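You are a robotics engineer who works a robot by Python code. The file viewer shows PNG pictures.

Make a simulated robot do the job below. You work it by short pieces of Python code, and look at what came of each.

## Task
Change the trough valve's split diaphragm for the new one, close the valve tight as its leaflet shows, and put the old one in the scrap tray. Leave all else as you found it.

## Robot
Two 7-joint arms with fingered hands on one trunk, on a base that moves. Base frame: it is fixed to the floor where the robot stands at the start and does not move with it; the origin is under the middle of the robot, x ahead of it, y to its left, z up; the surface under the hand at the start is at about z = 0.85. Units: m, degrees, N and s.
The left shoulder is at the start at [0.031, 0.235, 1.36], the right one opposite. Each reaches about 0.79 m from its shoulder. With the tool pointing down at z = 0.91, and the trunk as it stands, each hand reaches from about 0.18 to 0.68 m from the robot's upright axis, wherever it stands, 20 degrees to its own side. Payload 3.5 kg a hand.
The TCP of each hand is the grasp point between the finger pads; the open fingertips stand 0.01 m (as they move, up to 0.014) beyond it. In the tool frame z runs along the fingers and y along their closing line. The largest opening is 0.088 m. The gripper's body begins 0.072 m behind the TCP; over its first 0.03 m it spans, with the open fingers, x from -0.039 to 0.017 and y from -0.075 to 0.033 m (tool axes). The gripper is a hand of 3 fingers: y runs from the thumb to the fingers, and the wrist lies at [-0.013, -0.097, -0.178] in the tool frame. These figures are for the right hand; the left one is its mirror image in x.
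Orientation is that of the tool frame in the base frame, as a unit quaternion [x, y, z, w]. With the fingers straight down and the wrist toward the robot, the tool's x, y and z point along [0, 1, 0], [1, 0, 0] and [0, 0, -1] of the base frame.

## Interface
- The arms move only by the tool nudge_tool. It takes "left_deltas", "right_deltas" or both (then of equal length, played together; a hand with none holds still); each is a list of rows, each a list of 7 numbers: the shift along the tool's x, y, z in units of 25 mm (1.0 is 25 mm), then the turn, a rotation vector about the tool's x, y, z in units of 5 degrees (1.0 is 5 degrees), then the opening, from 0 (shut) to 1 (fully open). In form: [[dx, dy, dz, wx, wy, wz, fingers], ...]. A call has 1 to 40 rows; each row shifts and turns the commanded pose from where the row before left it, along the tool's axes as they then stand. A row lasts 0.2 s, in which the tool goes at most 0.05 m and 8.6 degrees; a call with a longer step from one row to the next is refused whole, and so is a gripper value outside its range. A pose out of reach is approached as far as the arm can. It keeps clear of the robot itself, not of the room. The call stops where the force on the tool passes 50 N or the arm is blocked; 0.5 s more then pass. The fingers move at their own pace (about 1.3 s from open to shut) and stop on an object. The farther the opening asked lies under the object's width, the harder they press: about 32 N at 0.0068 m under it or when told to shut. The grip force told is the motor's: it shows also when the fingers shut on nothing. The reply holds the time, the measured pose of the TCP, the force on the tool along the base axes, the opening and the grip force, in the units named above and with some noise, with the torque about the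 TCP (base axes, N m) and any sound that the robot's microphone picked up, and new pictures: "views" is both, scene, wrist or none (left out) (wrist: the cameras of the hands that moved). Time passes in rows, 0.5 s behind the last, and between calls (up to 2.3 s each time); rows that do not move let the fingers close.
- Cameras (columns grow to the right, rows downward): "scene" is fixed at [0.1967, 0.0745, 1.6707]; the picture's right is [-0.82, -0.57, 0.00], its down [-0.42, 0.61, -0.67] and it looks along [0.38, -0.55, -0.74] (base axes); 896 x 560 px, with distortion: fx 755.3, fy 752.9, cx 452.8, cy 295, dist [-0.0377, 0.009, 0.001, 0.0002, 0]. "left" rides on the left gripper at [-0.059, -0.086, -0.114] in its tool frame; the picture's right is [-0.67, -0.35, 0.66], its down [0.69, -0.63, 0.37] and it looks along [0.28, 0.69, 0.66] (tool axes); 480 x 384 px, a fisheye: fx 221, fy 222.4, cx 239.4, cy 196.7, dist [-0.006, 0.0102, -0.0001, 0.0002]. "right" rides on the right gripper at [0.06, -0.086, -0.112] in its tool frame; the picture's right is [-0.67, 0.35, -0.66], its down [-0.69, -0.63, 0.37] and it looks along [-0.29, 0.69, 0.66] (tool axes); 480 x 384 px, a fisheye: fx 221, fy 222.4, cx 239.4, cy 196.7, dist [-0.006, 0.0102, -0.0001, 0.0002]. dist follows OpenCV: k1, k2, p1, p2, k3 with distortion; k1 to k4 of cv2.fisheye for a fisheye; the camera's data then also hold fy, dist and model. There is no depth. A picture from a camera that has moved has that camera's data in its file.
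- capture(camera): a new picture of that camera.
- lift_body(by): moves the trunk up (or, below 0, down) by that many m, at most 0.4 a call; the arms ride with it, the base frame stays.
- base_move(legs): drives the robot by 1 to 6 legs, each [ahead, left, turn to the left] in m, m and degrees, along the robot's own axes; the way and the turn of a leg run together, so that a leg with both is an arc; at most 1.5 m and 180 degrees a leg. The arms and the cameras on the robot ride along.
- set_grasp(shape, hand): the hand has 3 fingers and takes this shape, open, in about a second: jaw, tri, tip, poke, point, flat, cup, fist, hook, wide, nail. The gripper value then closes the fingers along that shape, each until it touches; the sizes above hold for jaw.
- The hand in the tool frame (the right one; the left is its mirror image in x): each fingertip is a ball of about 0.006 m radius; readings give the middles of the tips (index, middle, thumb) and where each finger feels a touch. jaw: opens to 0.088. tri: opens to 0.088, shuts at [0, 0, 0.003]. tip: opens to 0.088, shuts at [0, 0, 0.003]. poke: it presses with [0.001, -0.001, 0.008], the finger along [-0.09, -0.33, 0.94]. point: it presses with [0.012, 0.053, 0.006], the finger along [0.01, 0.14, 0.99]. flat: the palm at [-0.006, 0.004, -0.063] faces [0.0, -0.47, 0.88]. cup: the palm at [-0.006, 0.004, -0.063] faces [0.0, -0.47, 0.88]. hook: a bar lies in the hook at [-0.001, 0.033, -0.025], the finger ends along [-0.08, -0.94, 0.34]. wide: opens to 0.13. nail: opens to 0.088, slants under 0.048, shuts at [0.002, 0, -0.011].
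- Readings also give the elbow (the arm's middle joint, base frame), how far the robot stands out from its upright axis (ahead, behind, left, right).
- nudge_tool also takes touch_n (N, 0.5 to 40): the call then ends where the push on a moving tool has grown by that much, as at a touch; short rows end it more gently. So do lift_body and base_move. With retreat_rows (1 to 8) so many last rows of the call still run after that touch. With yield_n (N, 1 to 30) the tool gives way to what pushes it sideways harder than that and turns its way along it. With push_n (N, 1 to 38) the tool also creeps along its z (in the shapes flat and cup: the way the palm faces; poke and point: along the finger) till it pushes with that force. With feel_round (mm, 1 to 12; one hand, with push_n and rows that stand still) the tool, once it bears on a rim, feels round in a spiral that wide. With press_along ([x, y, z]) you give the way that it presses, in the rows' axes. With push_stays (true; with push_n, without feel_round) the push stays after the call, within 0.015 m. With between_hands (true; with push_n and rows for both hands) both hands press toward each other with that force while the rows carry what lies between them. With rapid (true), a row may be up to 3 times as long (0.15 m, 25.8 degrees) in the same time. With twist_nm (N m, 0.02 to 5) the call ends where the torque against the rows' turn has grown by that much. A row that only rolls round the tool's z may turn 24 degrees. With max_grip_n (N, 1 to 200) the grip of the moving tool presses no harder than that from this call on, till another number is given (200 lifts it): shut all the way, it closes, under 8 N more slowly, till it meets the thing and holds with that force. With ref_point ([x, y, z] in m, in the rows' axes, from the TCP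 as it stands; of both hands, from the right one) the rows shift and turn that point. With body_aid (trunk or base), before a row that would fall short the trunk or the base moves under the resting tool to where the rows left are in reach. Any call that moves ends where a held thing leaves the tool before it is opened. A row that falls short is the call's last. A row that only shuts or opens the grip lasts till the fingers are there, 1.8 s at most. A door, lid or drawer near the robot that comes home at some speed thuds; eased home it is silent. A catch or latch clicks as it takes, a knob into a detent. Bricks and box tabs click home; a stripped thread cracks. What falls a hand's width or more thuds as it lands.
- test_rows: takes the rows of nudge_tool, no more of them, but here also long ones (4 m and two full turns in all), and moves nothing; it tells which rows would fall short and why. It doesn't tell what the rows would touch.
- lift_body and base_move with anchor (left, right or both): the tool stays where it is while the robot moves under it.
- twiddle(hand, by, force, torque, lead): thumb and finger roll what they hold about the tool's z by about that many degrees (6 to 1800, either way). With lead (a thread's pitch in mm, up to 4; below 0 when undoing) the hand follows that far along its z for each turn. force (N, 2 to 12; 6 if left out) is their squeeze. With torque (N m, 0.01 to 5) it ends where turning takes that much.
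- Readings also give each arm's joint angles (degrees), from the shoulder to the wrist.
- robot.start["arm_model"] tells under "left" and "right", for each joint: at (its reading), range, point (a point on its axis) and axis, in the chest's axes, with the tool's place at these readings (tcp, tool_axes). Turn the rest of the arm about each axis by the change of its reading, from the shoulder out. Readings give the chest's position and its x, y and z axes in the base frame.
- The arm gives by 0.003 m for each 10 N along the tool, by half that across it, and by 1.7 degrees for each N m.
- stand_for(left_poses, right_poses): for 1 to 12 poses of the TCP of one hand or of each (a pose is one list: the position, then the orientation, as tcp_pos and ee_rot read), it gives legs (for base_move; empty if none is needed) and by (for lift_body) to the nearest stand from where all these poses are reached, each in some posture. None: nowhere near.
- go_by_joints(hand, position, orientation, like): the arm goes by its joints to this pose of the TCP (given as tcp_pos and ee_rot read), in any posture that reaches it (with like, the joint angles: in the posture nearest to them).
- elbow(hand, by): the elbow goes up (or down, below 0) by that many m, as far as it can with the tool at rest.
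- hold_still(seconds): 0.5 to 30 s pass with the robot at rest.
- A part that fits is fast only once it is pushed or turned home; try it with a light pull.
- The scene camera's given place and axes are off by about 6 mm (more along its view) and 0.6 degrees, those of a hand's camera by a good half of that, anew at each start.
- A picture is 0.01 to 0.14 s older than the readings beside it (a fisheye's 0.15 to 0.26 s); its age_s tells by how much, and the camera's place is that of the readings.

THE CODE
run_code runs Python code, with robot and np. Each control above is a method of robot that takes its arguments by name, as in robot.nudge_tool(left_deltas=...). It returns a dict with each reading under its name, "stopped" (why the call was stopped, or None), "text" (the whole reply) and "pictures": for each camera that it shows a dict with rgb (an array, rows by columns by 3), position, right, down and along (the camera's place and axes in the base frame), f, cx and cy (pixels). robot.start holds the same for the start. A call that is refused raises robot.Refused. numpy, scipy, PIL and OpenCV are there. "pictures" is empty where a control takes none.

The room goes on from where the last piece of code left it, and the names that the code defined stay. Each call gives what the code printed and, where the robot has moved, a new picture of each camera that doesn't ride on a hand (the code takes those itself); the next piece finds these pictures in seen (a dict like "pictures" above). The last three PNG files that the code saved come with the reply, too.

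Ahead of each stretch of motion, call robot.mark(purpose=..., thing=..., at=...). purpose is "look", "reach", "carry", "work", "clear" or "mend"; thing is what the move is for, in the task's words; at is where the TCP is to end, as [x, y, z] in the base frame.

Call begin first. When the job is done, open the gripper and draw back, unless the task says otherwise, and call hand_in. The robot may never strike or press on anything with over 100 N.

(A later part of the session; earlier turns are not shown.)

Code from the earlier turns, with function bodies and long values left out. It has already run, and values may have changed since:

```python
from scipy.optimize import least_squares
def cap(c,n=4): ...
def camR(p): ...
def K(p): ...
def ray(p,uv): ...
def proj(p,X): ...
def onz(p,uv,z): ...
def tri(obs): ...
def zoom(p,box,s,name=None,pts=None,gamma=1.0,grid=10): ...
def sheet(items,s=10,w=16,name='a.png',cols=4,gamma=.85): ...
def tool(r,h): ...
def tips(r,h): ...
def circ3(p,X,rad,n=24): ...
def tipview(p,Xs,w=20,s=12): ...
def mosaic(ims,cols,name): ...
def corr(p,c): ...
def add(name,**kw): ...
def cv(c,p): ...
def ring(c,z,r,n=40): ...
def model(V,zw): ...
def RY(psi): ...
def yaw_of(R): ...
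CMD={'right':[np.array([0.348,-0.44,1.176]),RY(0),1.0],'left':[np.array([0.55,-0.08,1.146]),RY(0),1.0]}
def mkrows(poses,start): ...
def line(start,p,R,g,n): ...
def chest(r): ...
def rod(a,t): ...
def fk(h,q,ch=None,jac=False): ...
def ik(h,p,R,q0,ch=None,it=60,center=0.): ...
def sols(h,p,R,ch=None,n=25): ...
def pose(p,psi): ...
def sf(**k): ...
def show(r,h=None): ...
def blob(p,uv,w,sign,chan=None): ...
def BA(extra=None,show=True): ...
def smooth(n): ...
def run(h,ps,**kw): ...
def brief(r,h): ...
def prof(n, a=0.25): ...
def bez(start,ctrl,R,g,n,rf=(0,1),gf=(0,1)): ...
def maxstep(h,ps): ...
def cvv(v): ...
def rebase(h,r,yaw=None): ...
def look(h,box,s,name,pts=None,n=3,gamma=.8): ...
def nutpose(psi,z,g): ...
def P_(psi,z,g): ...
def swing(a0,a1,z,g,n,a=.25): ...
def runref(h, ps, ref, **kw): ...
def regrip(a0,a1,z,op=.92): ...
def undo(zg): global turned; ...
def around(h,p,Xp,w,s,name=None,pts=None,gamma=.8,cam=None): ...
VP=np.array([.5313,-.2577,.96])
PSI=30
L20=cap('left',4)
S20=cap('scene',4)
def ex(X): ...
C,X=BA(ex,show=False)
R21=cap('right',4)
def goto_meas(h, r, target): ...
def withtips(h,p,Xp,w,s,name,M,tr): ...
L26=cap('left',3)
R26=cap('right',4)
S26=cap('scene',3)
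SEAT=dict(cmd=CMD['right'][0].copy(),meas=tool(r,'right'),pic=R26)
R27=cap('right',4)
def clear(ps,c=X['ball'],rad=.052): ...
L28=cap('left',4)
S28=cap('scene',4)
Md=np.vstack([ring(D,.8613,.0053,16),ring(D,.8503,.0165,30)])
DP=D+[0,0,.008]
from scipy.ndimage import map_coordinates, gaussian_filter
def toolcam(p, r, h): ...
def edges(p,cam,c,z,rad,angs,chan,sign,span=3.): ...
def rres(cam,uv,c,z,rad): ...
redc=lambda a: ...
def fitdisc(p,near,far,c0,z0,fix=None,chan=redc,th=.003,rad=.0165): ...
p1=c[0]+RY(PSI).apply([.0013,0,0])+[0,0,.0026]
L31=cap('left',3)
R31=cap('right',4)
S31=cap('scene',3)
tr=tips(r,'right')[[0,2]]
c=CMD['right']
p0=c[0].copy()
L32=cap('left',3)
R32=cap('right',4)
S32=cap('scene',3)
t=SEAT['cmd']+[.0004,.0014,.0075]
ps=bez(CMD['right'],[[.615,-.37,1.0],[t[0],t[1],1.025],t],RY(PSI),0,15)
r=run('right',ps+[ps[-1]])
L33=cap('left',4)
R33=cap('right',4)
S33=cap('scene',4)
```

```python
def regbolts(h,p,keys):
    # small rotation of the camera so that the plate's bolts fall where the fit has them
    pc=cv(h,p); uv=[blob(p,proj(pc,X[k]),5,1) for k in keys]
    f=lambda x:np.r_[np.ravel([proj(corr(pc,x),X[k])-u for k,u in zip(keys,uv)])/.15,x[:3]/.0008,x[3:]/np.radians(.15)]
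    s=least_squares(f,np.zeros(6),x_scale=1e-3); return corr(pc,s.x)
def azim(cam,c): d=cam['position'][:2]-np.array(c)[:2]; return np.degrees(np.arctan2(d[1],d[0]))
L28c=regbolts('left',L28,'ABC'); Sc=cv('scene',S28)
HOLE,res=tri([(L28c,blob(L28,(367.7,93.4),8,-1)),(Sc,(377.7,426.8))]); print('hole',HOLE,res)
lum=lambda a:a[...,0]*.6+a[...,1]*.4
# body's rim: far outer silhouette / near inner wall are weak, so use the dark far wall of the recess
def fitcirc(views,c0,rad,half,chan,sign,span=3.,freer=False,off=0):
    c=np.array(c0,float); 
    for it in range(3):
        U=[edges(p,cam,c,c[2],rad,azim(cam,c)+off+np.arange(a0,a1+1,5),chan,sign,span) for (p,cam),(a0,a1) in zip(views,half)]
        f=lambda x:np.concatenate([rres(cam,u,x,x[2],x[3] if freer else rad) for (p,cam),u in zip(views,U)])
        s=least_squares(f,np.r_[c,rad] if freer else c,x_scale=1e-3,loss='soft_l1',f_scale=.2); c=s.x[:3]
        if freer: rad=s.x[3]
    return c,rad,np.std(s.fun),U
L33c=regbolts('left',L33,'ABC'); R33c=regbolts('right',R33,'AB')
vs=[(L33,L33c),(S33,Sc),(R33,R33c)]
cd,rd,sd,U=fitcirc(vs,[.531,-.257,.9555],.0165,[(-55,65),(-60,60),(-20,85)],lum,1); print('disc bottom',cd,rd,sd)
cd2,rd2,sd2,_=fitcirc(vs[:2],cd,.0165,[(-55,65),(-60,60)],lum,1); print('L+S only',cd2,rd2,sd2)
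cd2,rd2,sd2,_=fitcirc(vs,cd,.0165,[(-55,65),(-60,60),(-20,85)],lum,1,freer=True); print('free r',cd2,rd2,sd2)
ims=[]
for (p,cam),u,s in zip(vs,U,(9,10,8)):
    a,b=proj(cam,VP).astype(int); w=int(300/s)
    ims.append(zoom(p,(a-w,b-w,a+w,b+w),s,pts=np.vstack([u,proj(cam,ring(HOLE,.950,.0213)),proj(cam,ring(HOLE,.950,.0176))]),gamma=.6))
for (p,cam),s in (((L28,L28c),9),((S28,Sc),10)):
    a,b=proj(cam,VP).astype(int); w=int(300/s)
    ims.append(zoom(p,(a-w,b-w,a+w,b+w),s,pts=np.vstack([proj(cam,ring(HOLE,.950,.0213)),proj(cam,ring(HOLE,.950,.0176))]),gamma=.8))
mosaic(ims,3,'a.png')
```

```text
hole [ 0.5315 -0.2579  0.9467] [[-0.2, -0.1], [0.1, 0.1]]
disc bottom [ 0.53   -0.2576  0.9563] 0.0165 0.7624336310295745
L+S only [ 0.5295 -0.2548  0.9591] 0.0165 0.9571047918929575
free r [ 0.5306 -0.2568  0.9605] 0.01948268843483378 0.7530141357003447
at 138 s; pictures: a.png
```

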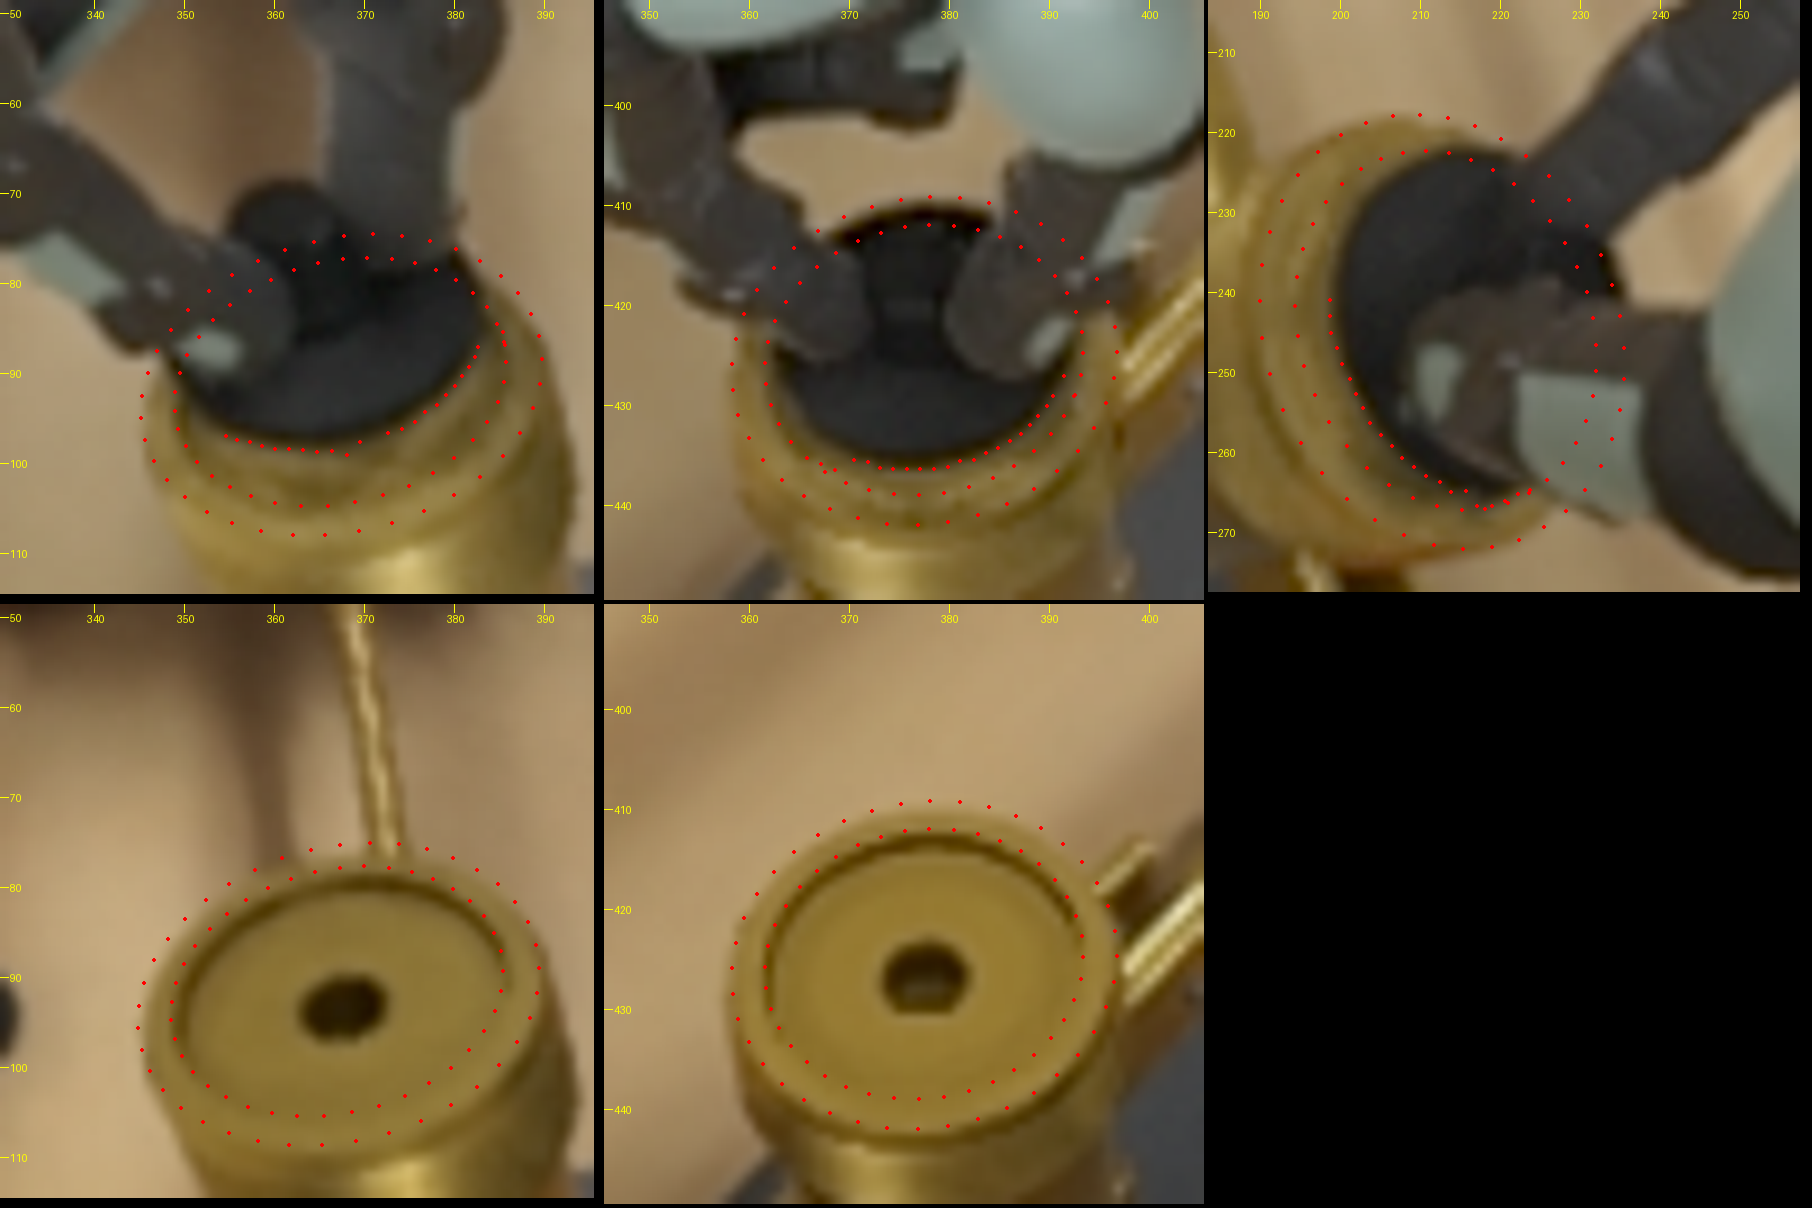

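```python
def edges(p,cam,c,z,rad,angs,chan,sign,span=3.):
    g=sign*chan(p['rgb'].astype(float)); out=[]
    for a in np.radians(angs):
        e=np.array([np.cos(a),np.sin(a),0]); X0=np.array([c[0],c[1],z])+rad*e
        t=proj(cam,X0+np.array([-e[1],e[0],0])*1e-4)-proj(cam,X0); n=np.array([t[1],-t[0]]); n/=np.linalg.norm(n)
        if n@(proj(cam,X0+e*1e-3)-proj(cam,X0))<0: n=-n
        s=np.arange(-span,span+.01,.05); uv=proj(cam,X0)+s[:,None]*n
        v=map_coordinates(g,[uv[:,1],uv[:,0]],order=1); k0=np.argmin(v[:len(s)*2//3]); lo=v[k0]
        k=k0+np.argmax(v[k0:]>lo+12); hi=v[min(len(s)-1,k+36)]
        k=k0+np.argmax(v[k0:]>(lo+hi)/2)
        if hi-lo>20 and 0<k<len(s)-1: out.append(uv[k])
    return np.array(out)
arcs=[(-60,70),(-60,60),(-20,85)]
cd,rd,sd,U=fitcirc(vs,[.531,-.257,.9565],.0165,arcs,lum,1); print('disc bottom',cd,rd,sd)
print('L+S',fitcirc(vs[:2],cd,.0165,arcs,lum,1)[:3]); print('free r',fitcirc(vs,cd,.0165,arcs,lum,1,freer=True)[:3])
print('knob top',tri([(L33c,(361,72.7)),(Sc,(376.3,417))]))
def ov(vs,pts,name,extra=None):
    ims=[]
    for i,((p,cam),s) in enumerate(zip(vs,(9,10,8))):
        a,b=proj(cam,VP).astype(int); w=int(300/s)
        ims.append(zoom(p,(a-w,b-w,a+w,b+w),s,pts=np.vstack([proj(cam,pts)]+([extra[i]] if extra else [])),gamma=.6))
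    mosaic(ims,3,name)
ov(vs,np.vstack([ring(HOLE,.9487,.0213),ring(cd,cd[2],.0165)]),'a.png')
ov(vs,np.vstack([ring(HOLE,.9487,.0213)]),'b.png',U)
```

```text
disc bottom [ 0.5302 -0.2578  0.9562] 0.0165 0.5463867552433337
L+S (array([ 0.5296, -0.2561,  0.9578]), 0.0165, np.float64(0.5069444569702042))
free r (array([ 0.5303, -0.2574,  0.9579]), np.float64(0.017611282228634565), np.float64(0.47624590471210393))
knob top (array([ 0.5298, -0.2559,  0.9715]), [[0.7, 0.3], [-0.3, -0.5]])
at 138 s; pictures: a.png, b.png
```

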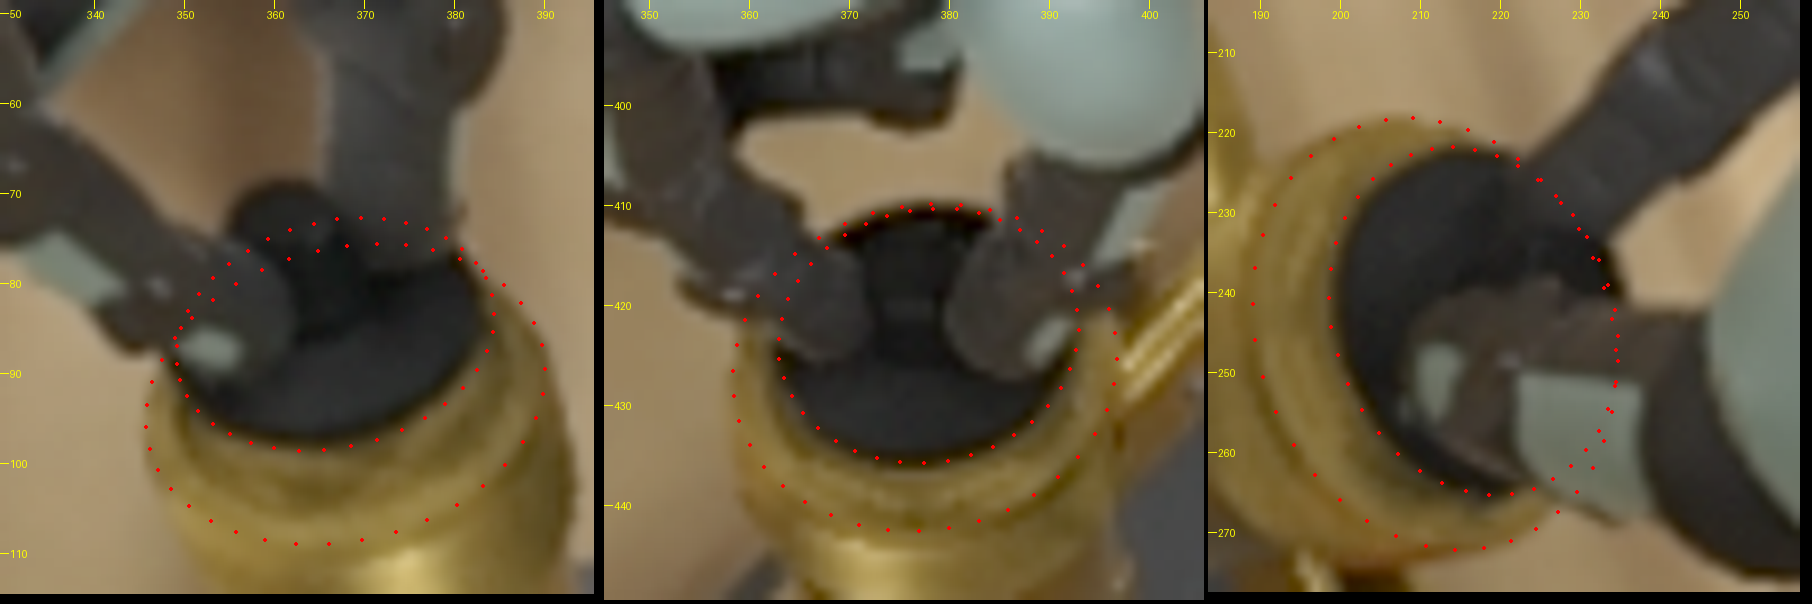

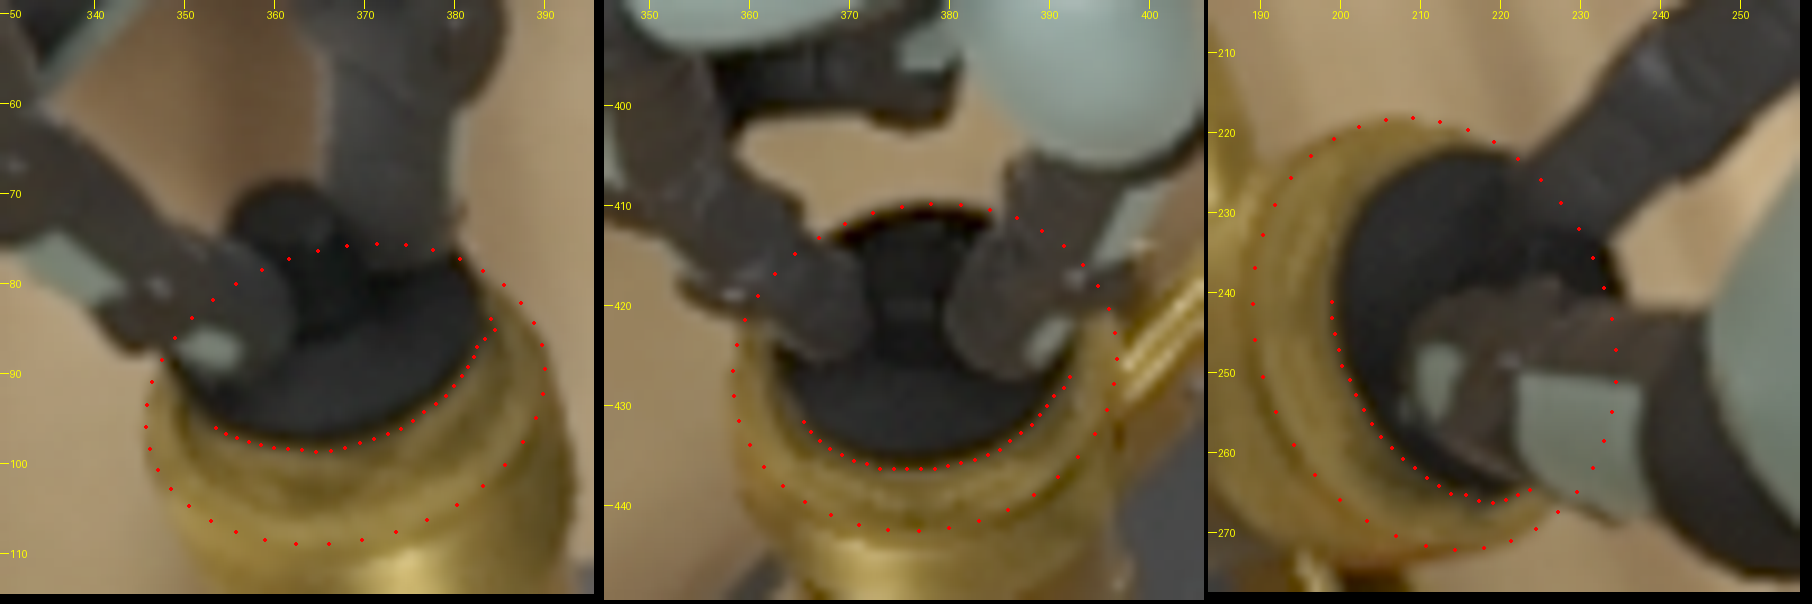

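```python
c=CMD['right']; t=c[0]+[.0013,-.0005,-.0062]
r=run('right',line(c,t,c[1],0,3)+[(t,c[1],0)]); brief(r,'right')
def measure_disc(z0):
    global vs
    Lq=cap('left',4); Rq=cap('right',4); Sq=cap('scene',4)
    vs=[(Lq,regbolts('left',Lq,'ABC')),(Sq,Sc),(Rq,regbolts('right',Rq,'AB'))]
    cd,rd,sd,U=fitcirc(vs,[.5315,-.2579,z0],.0168,arcs,lum,1); print('disc bottom',cd,sd,'offset mm',(cd-HOLE)*1000)
    ov(vs,np.vstack([ring(HOLE,.9487,.0213),ring(HOLE,cd[2],.0168)]),'a.png')
    return cd
cd=measure_disc(.9505)
mosaic([zoom(p,(175,205,255,280),9,gamma=.6) for p in (R26,vs[2][0])],2,'b.png')
mosaic([around('left',p,VP,30,11,gamma=.6) for p in (L26,vs[0][0])]+[around('scene',p,VP,30,11,gamma=.6) for p in (S26,vs[1][0])],2,'c.png')
```

```text
t 138.5 stopped: None | p [ 0.5306 -0.2571  0.9645] yaw 29.7 tilt [ 0.1  -0.06] err [-0.  -1.7 -1.1] F [-0.1, 1.6, 2.1] M [-0.01, 0.01, -0.02] gap 0.0095 grip 4.6
    right_fingertips: [[0.0011, 0.0089, 0.0034], [-0.007, -0.0015, -0.0472], [0.0012, -0.0108, 0.0015]]
    right_touch: [[-0.0001, 0.0059, 0.0034], -, [-0.0002, -0.0063, 0.0018]]
    right joints allow a turn about the tool's z of: [80.0, -120.0]
disc bottom [ 0.5323 -0.2589  0.9484] 0.3337680795184626 offset mm [ 0.8297 -0.9853  1.6315]
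at 138 s; pictures: scene, a.png, b.png, c.png
```

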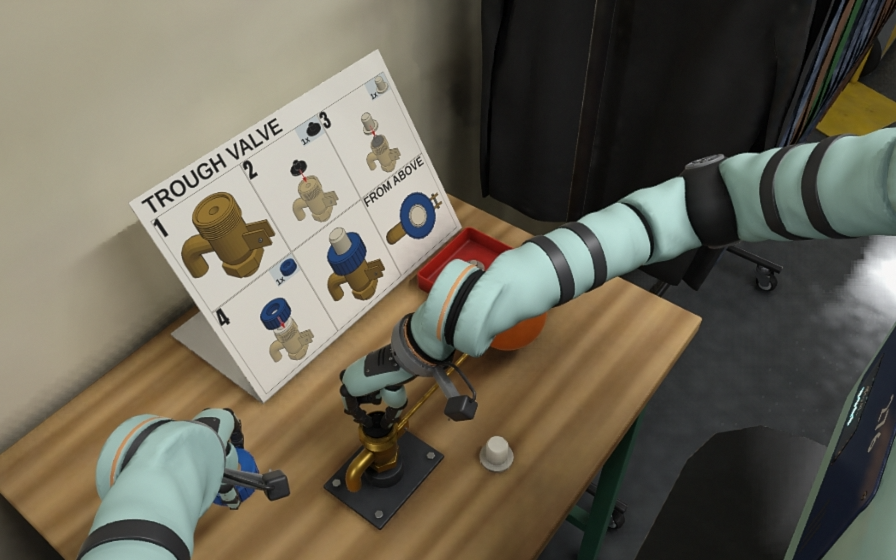

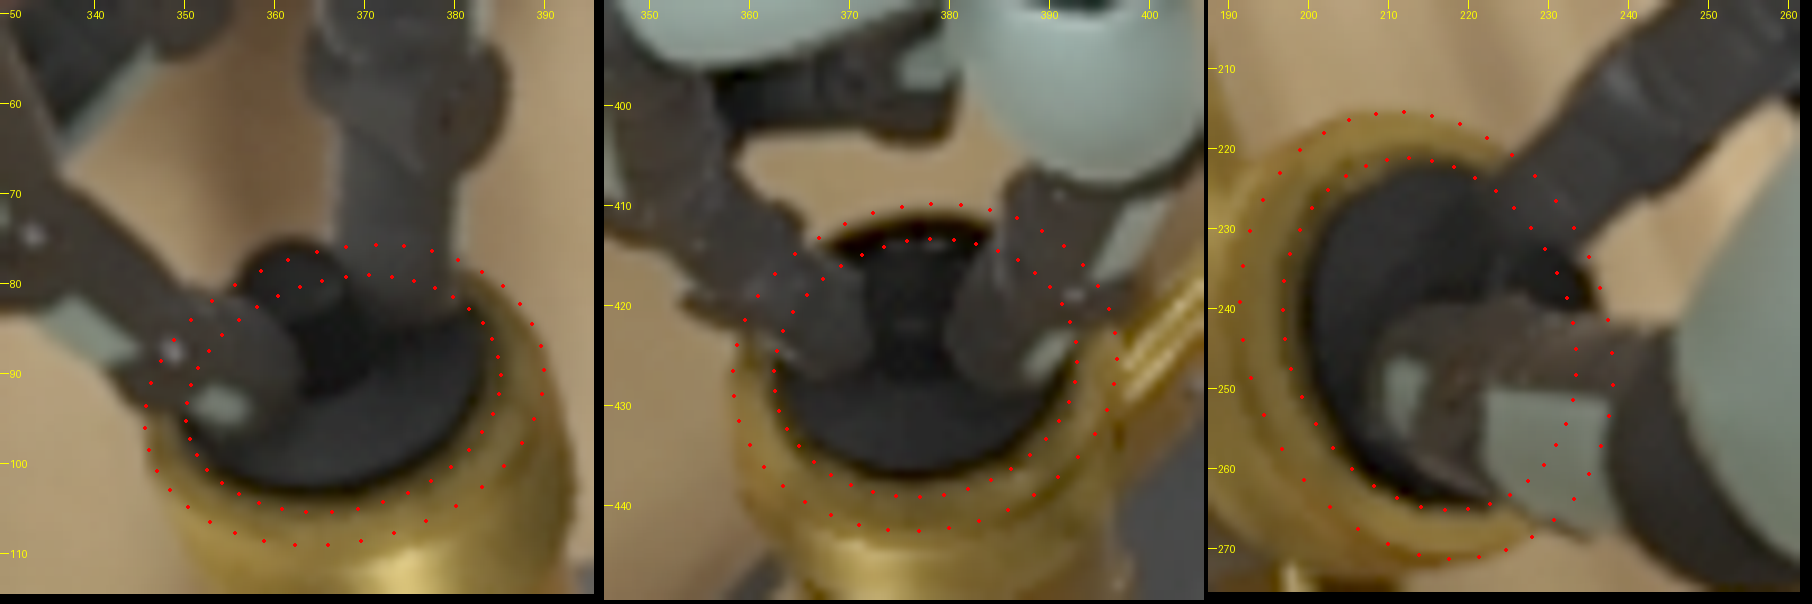

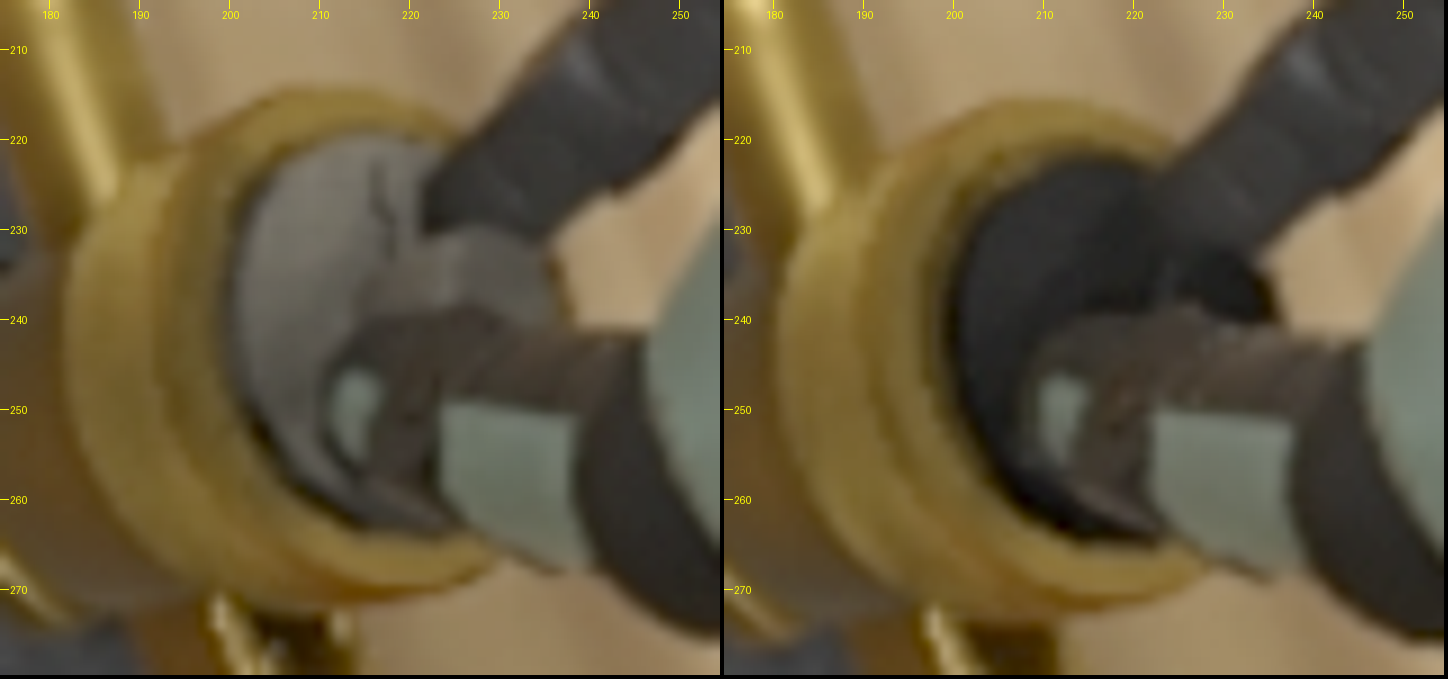

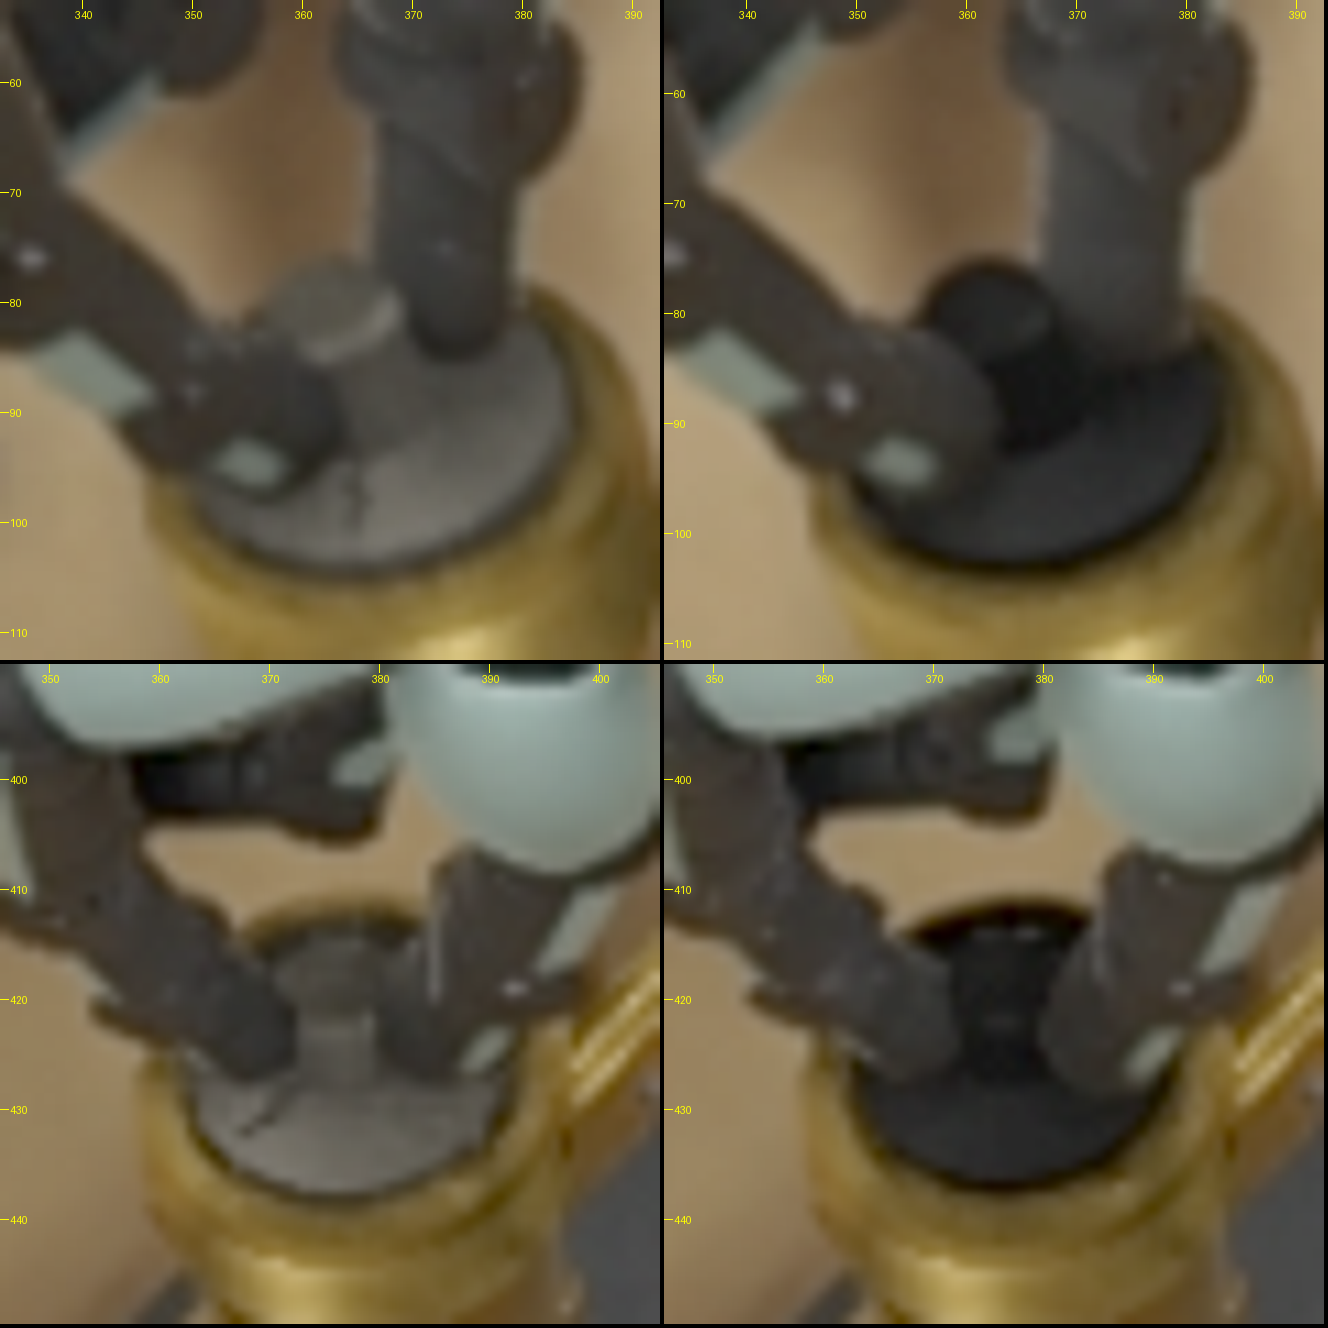

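```python
c=CMD['right']; p0=c[0].copy(); t=p0+[-.0010,.0011,0]
r=run('right',[(t+[0,0,.001],c[1],0),(t+[0,0,.0005],c[1],0),(t+[0,0,-.0007],c[1],0),(t+[0,0,-.0018],c[1],0)]+[(t+[0,0,-.0018],c[1],0)]*2); brief(r,'right')
cd=measure_disc(.948)
mosaic([zoom(p,(175,205,255,280),9,gamma=.6) for p in (R26,vs[2][0])],2,'b.png')
mosaic([around('left',p,VP,30,11,gamma=.6) for p in (L26,vs[0][0])]+[around('scene',p,VP,30,11,gamma=.6) for p in (S26,vs[1][0])],2,'c.png')
```

```text
t 140.1 stopped: None | p [ 0.5297 -0.2564  0.963 ] yaw 29.7 tilt [ 0.1  -0.06] err [ 0.1 -2.1 -0.8] F [-0.3, 0.4, 3.2] M [-0.03, 0.02, 0.0] gap 0.01 grip 10.0
    right_mean force: [-0.13, 0.1, 3.13]
    right_fingertips: [[0.0011, 0.0089, 0.0034], [-0.008, -0.0021, -0.0489], [0.0012, -0.0108, 0.0015]]
    right_touch: [[0.0003, 0.006, 0.0031], -, [-0.0002, -0.0074, 0.0028]]
    right joints allow a turn about the tool's z of: [80.0, -120.0]
disc bottom [ 0.5312 -0.2579  0.948 ] 0.20397371675183298 offset mm [-0.308   0.0024  1.299 ]
at 140 s; pictures: scene, a.png, b.png, c.png
```

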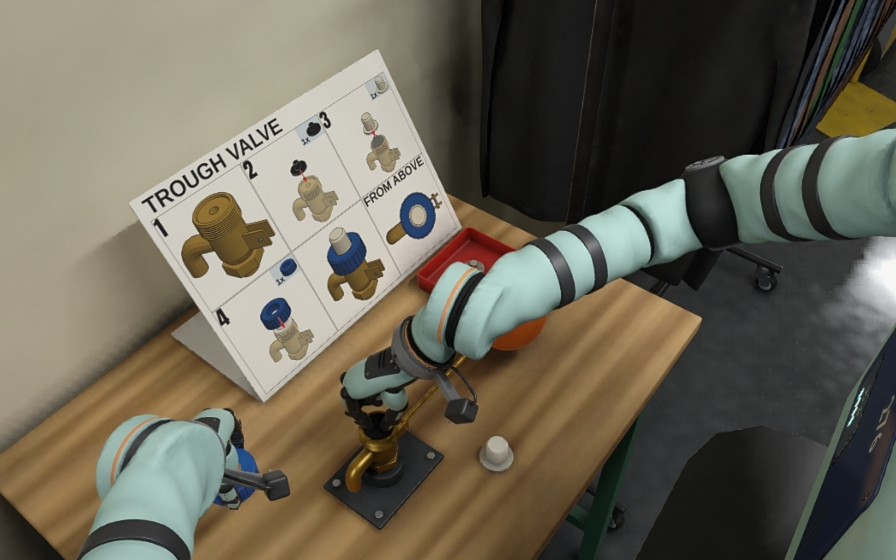

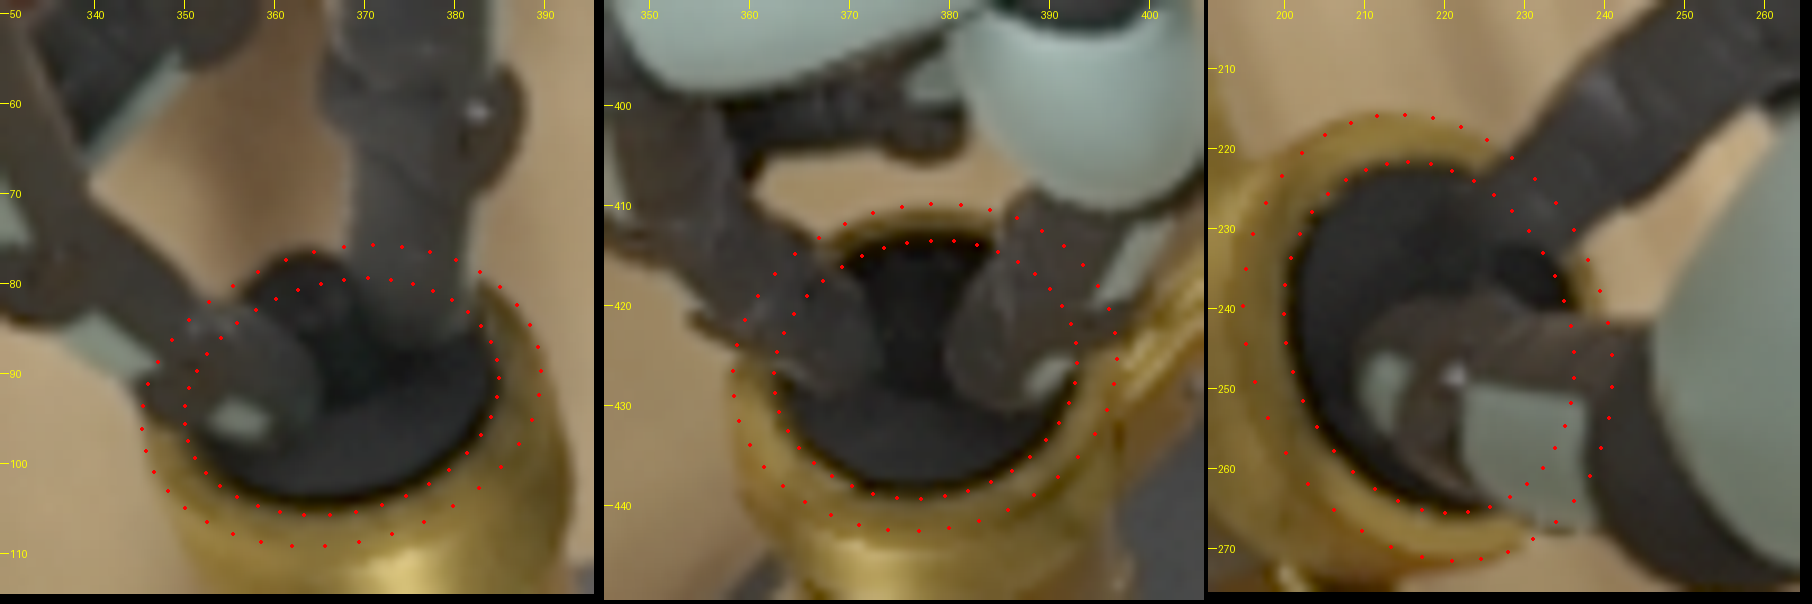

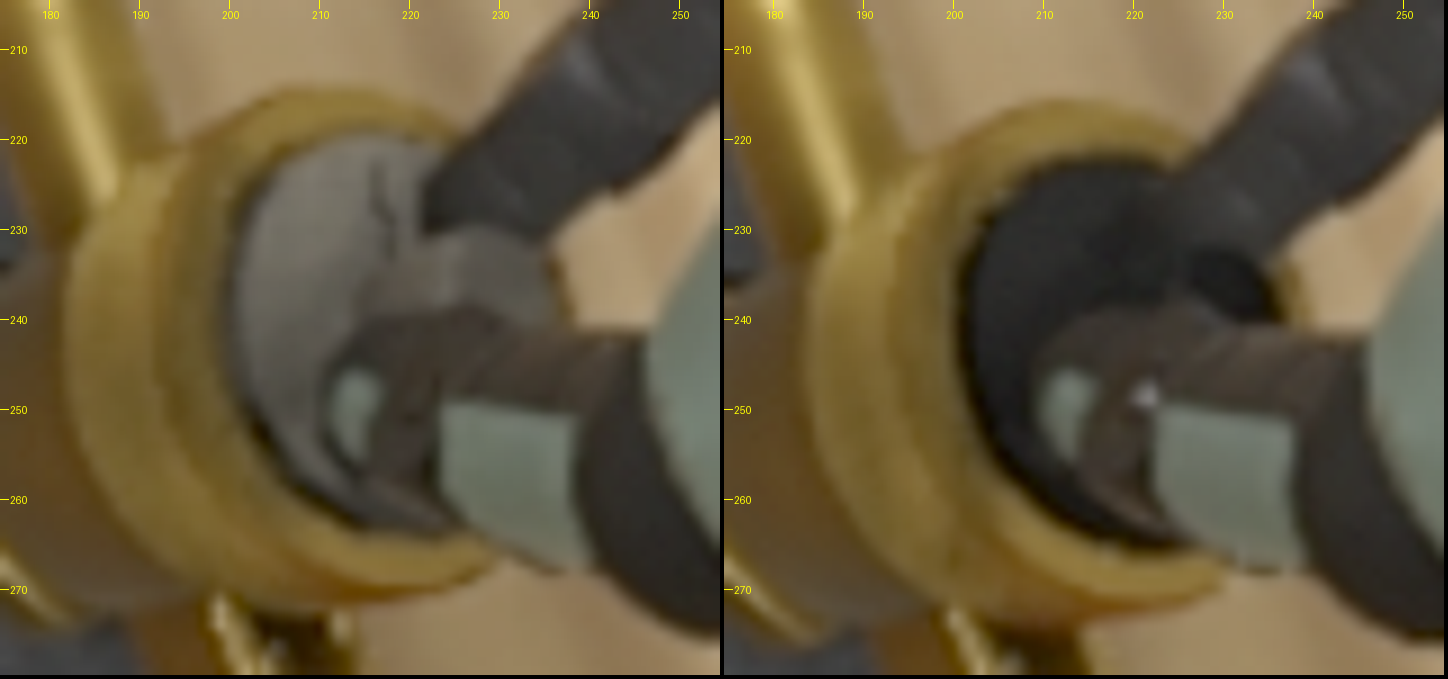

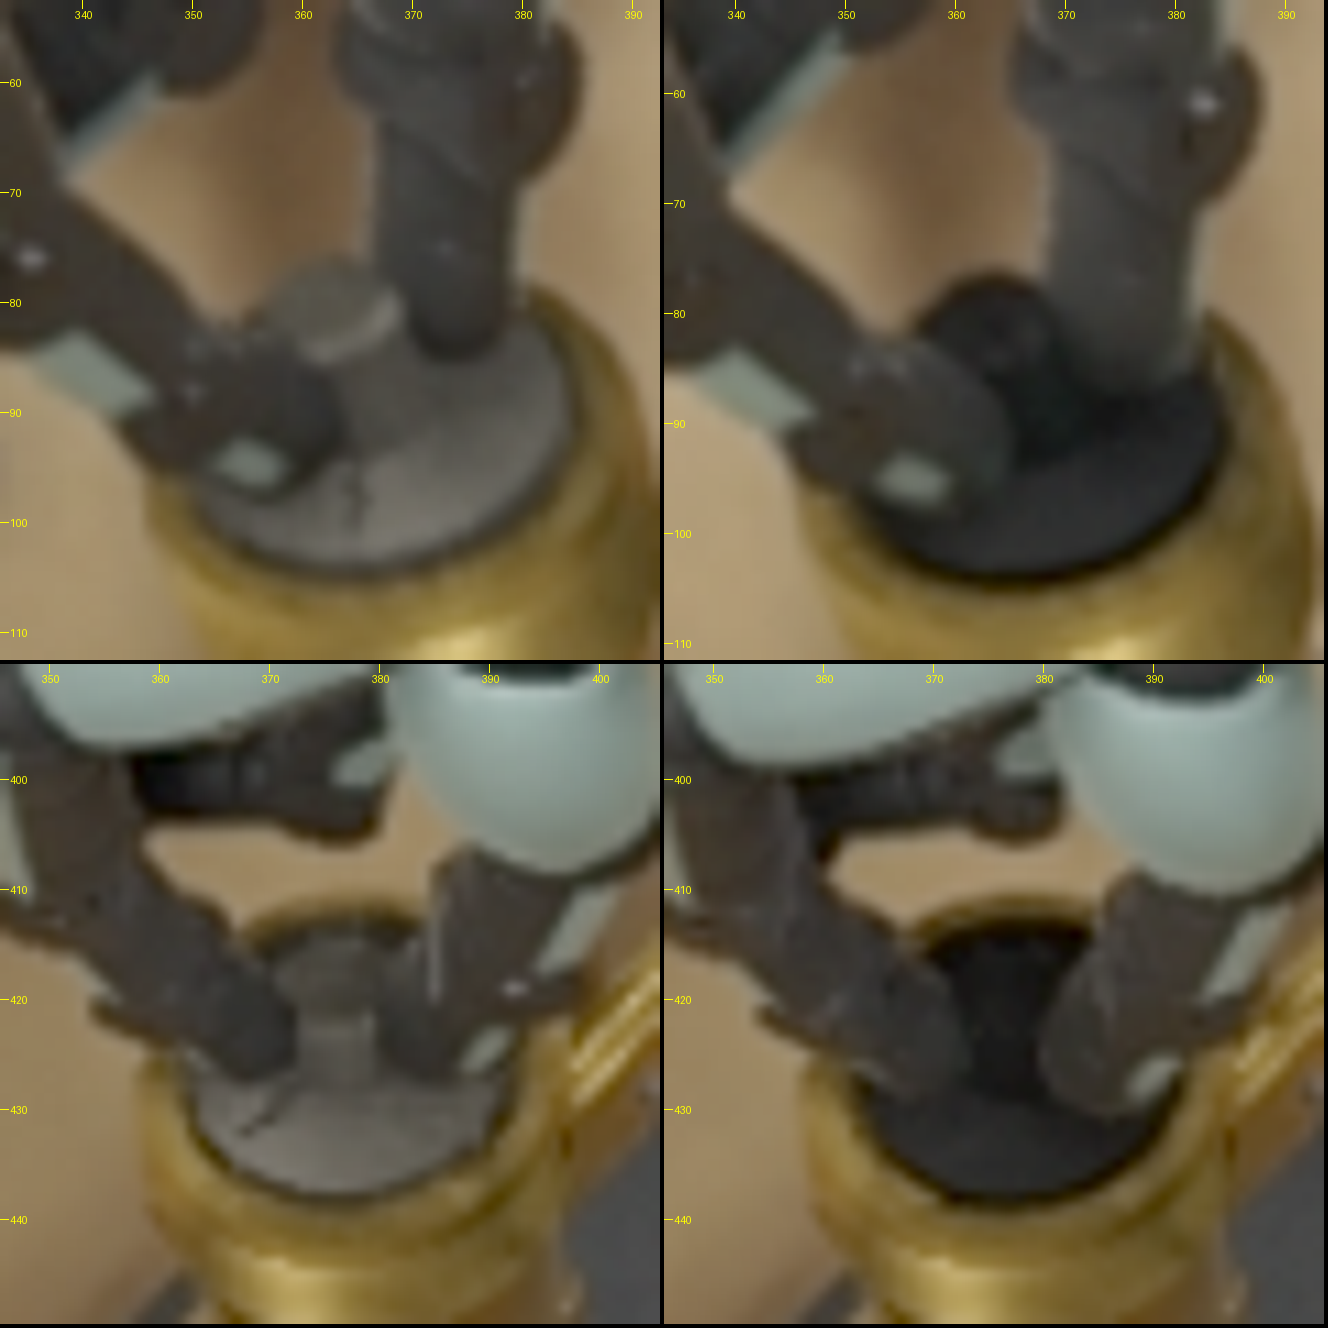

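```python
c=CMD['right']; p0=c[0].copy()
robot.mark(purpose='clear',thing='new diaphragm in its seat',at=list(map(float,p0+[0,0,.035])))
r=run('right',[(p0+[0,0,.0009],c[1],0),(p0+[0,0,.0009],c[1],.24),(p0+[0,0,.005],c[1],.26),(p0+[0,0,.018],c[1],.35),(p0+[-.002,-.002,.032],c[1],.5)]); brief(r,'right')
L35=cap('left',5); R35=cap('right',5); S35=cap('scene',5)
mosaic([around('left',p,VP,30,11,gamma=.6) for p in (L20,L35)]+[around('scene',p,VP,30,11,gamma=.6) for p in (S20,S35)],2,'c.png')
mosaic([around('right',p,VP-[0,0,.008],35,10,gamma=.6) for p in (R21,R35)],2,'b.png')
```

```text
t 142.4 stopped: None | p [ 0.529  -0.2591  0.9935] yaw 29.7 tilt [ 0.2  -0.12] err [ 1.4 -2.8 -2.3] F [0.2, -0.4, 0.0] M [-0.01, -0.05, 0.0] gap 0.0407 grip 0.0
    right_fingertips: [[0.0006, 0.0284, 0.0028], [-0.0074, -0.0031, -0.0391], [0.0002, -0.028, 0.0031]]
    right joints allow a turn about the tool's z of: [80.0, -130.0]
at 142 s; pictures: scene, c.png, b.png
```

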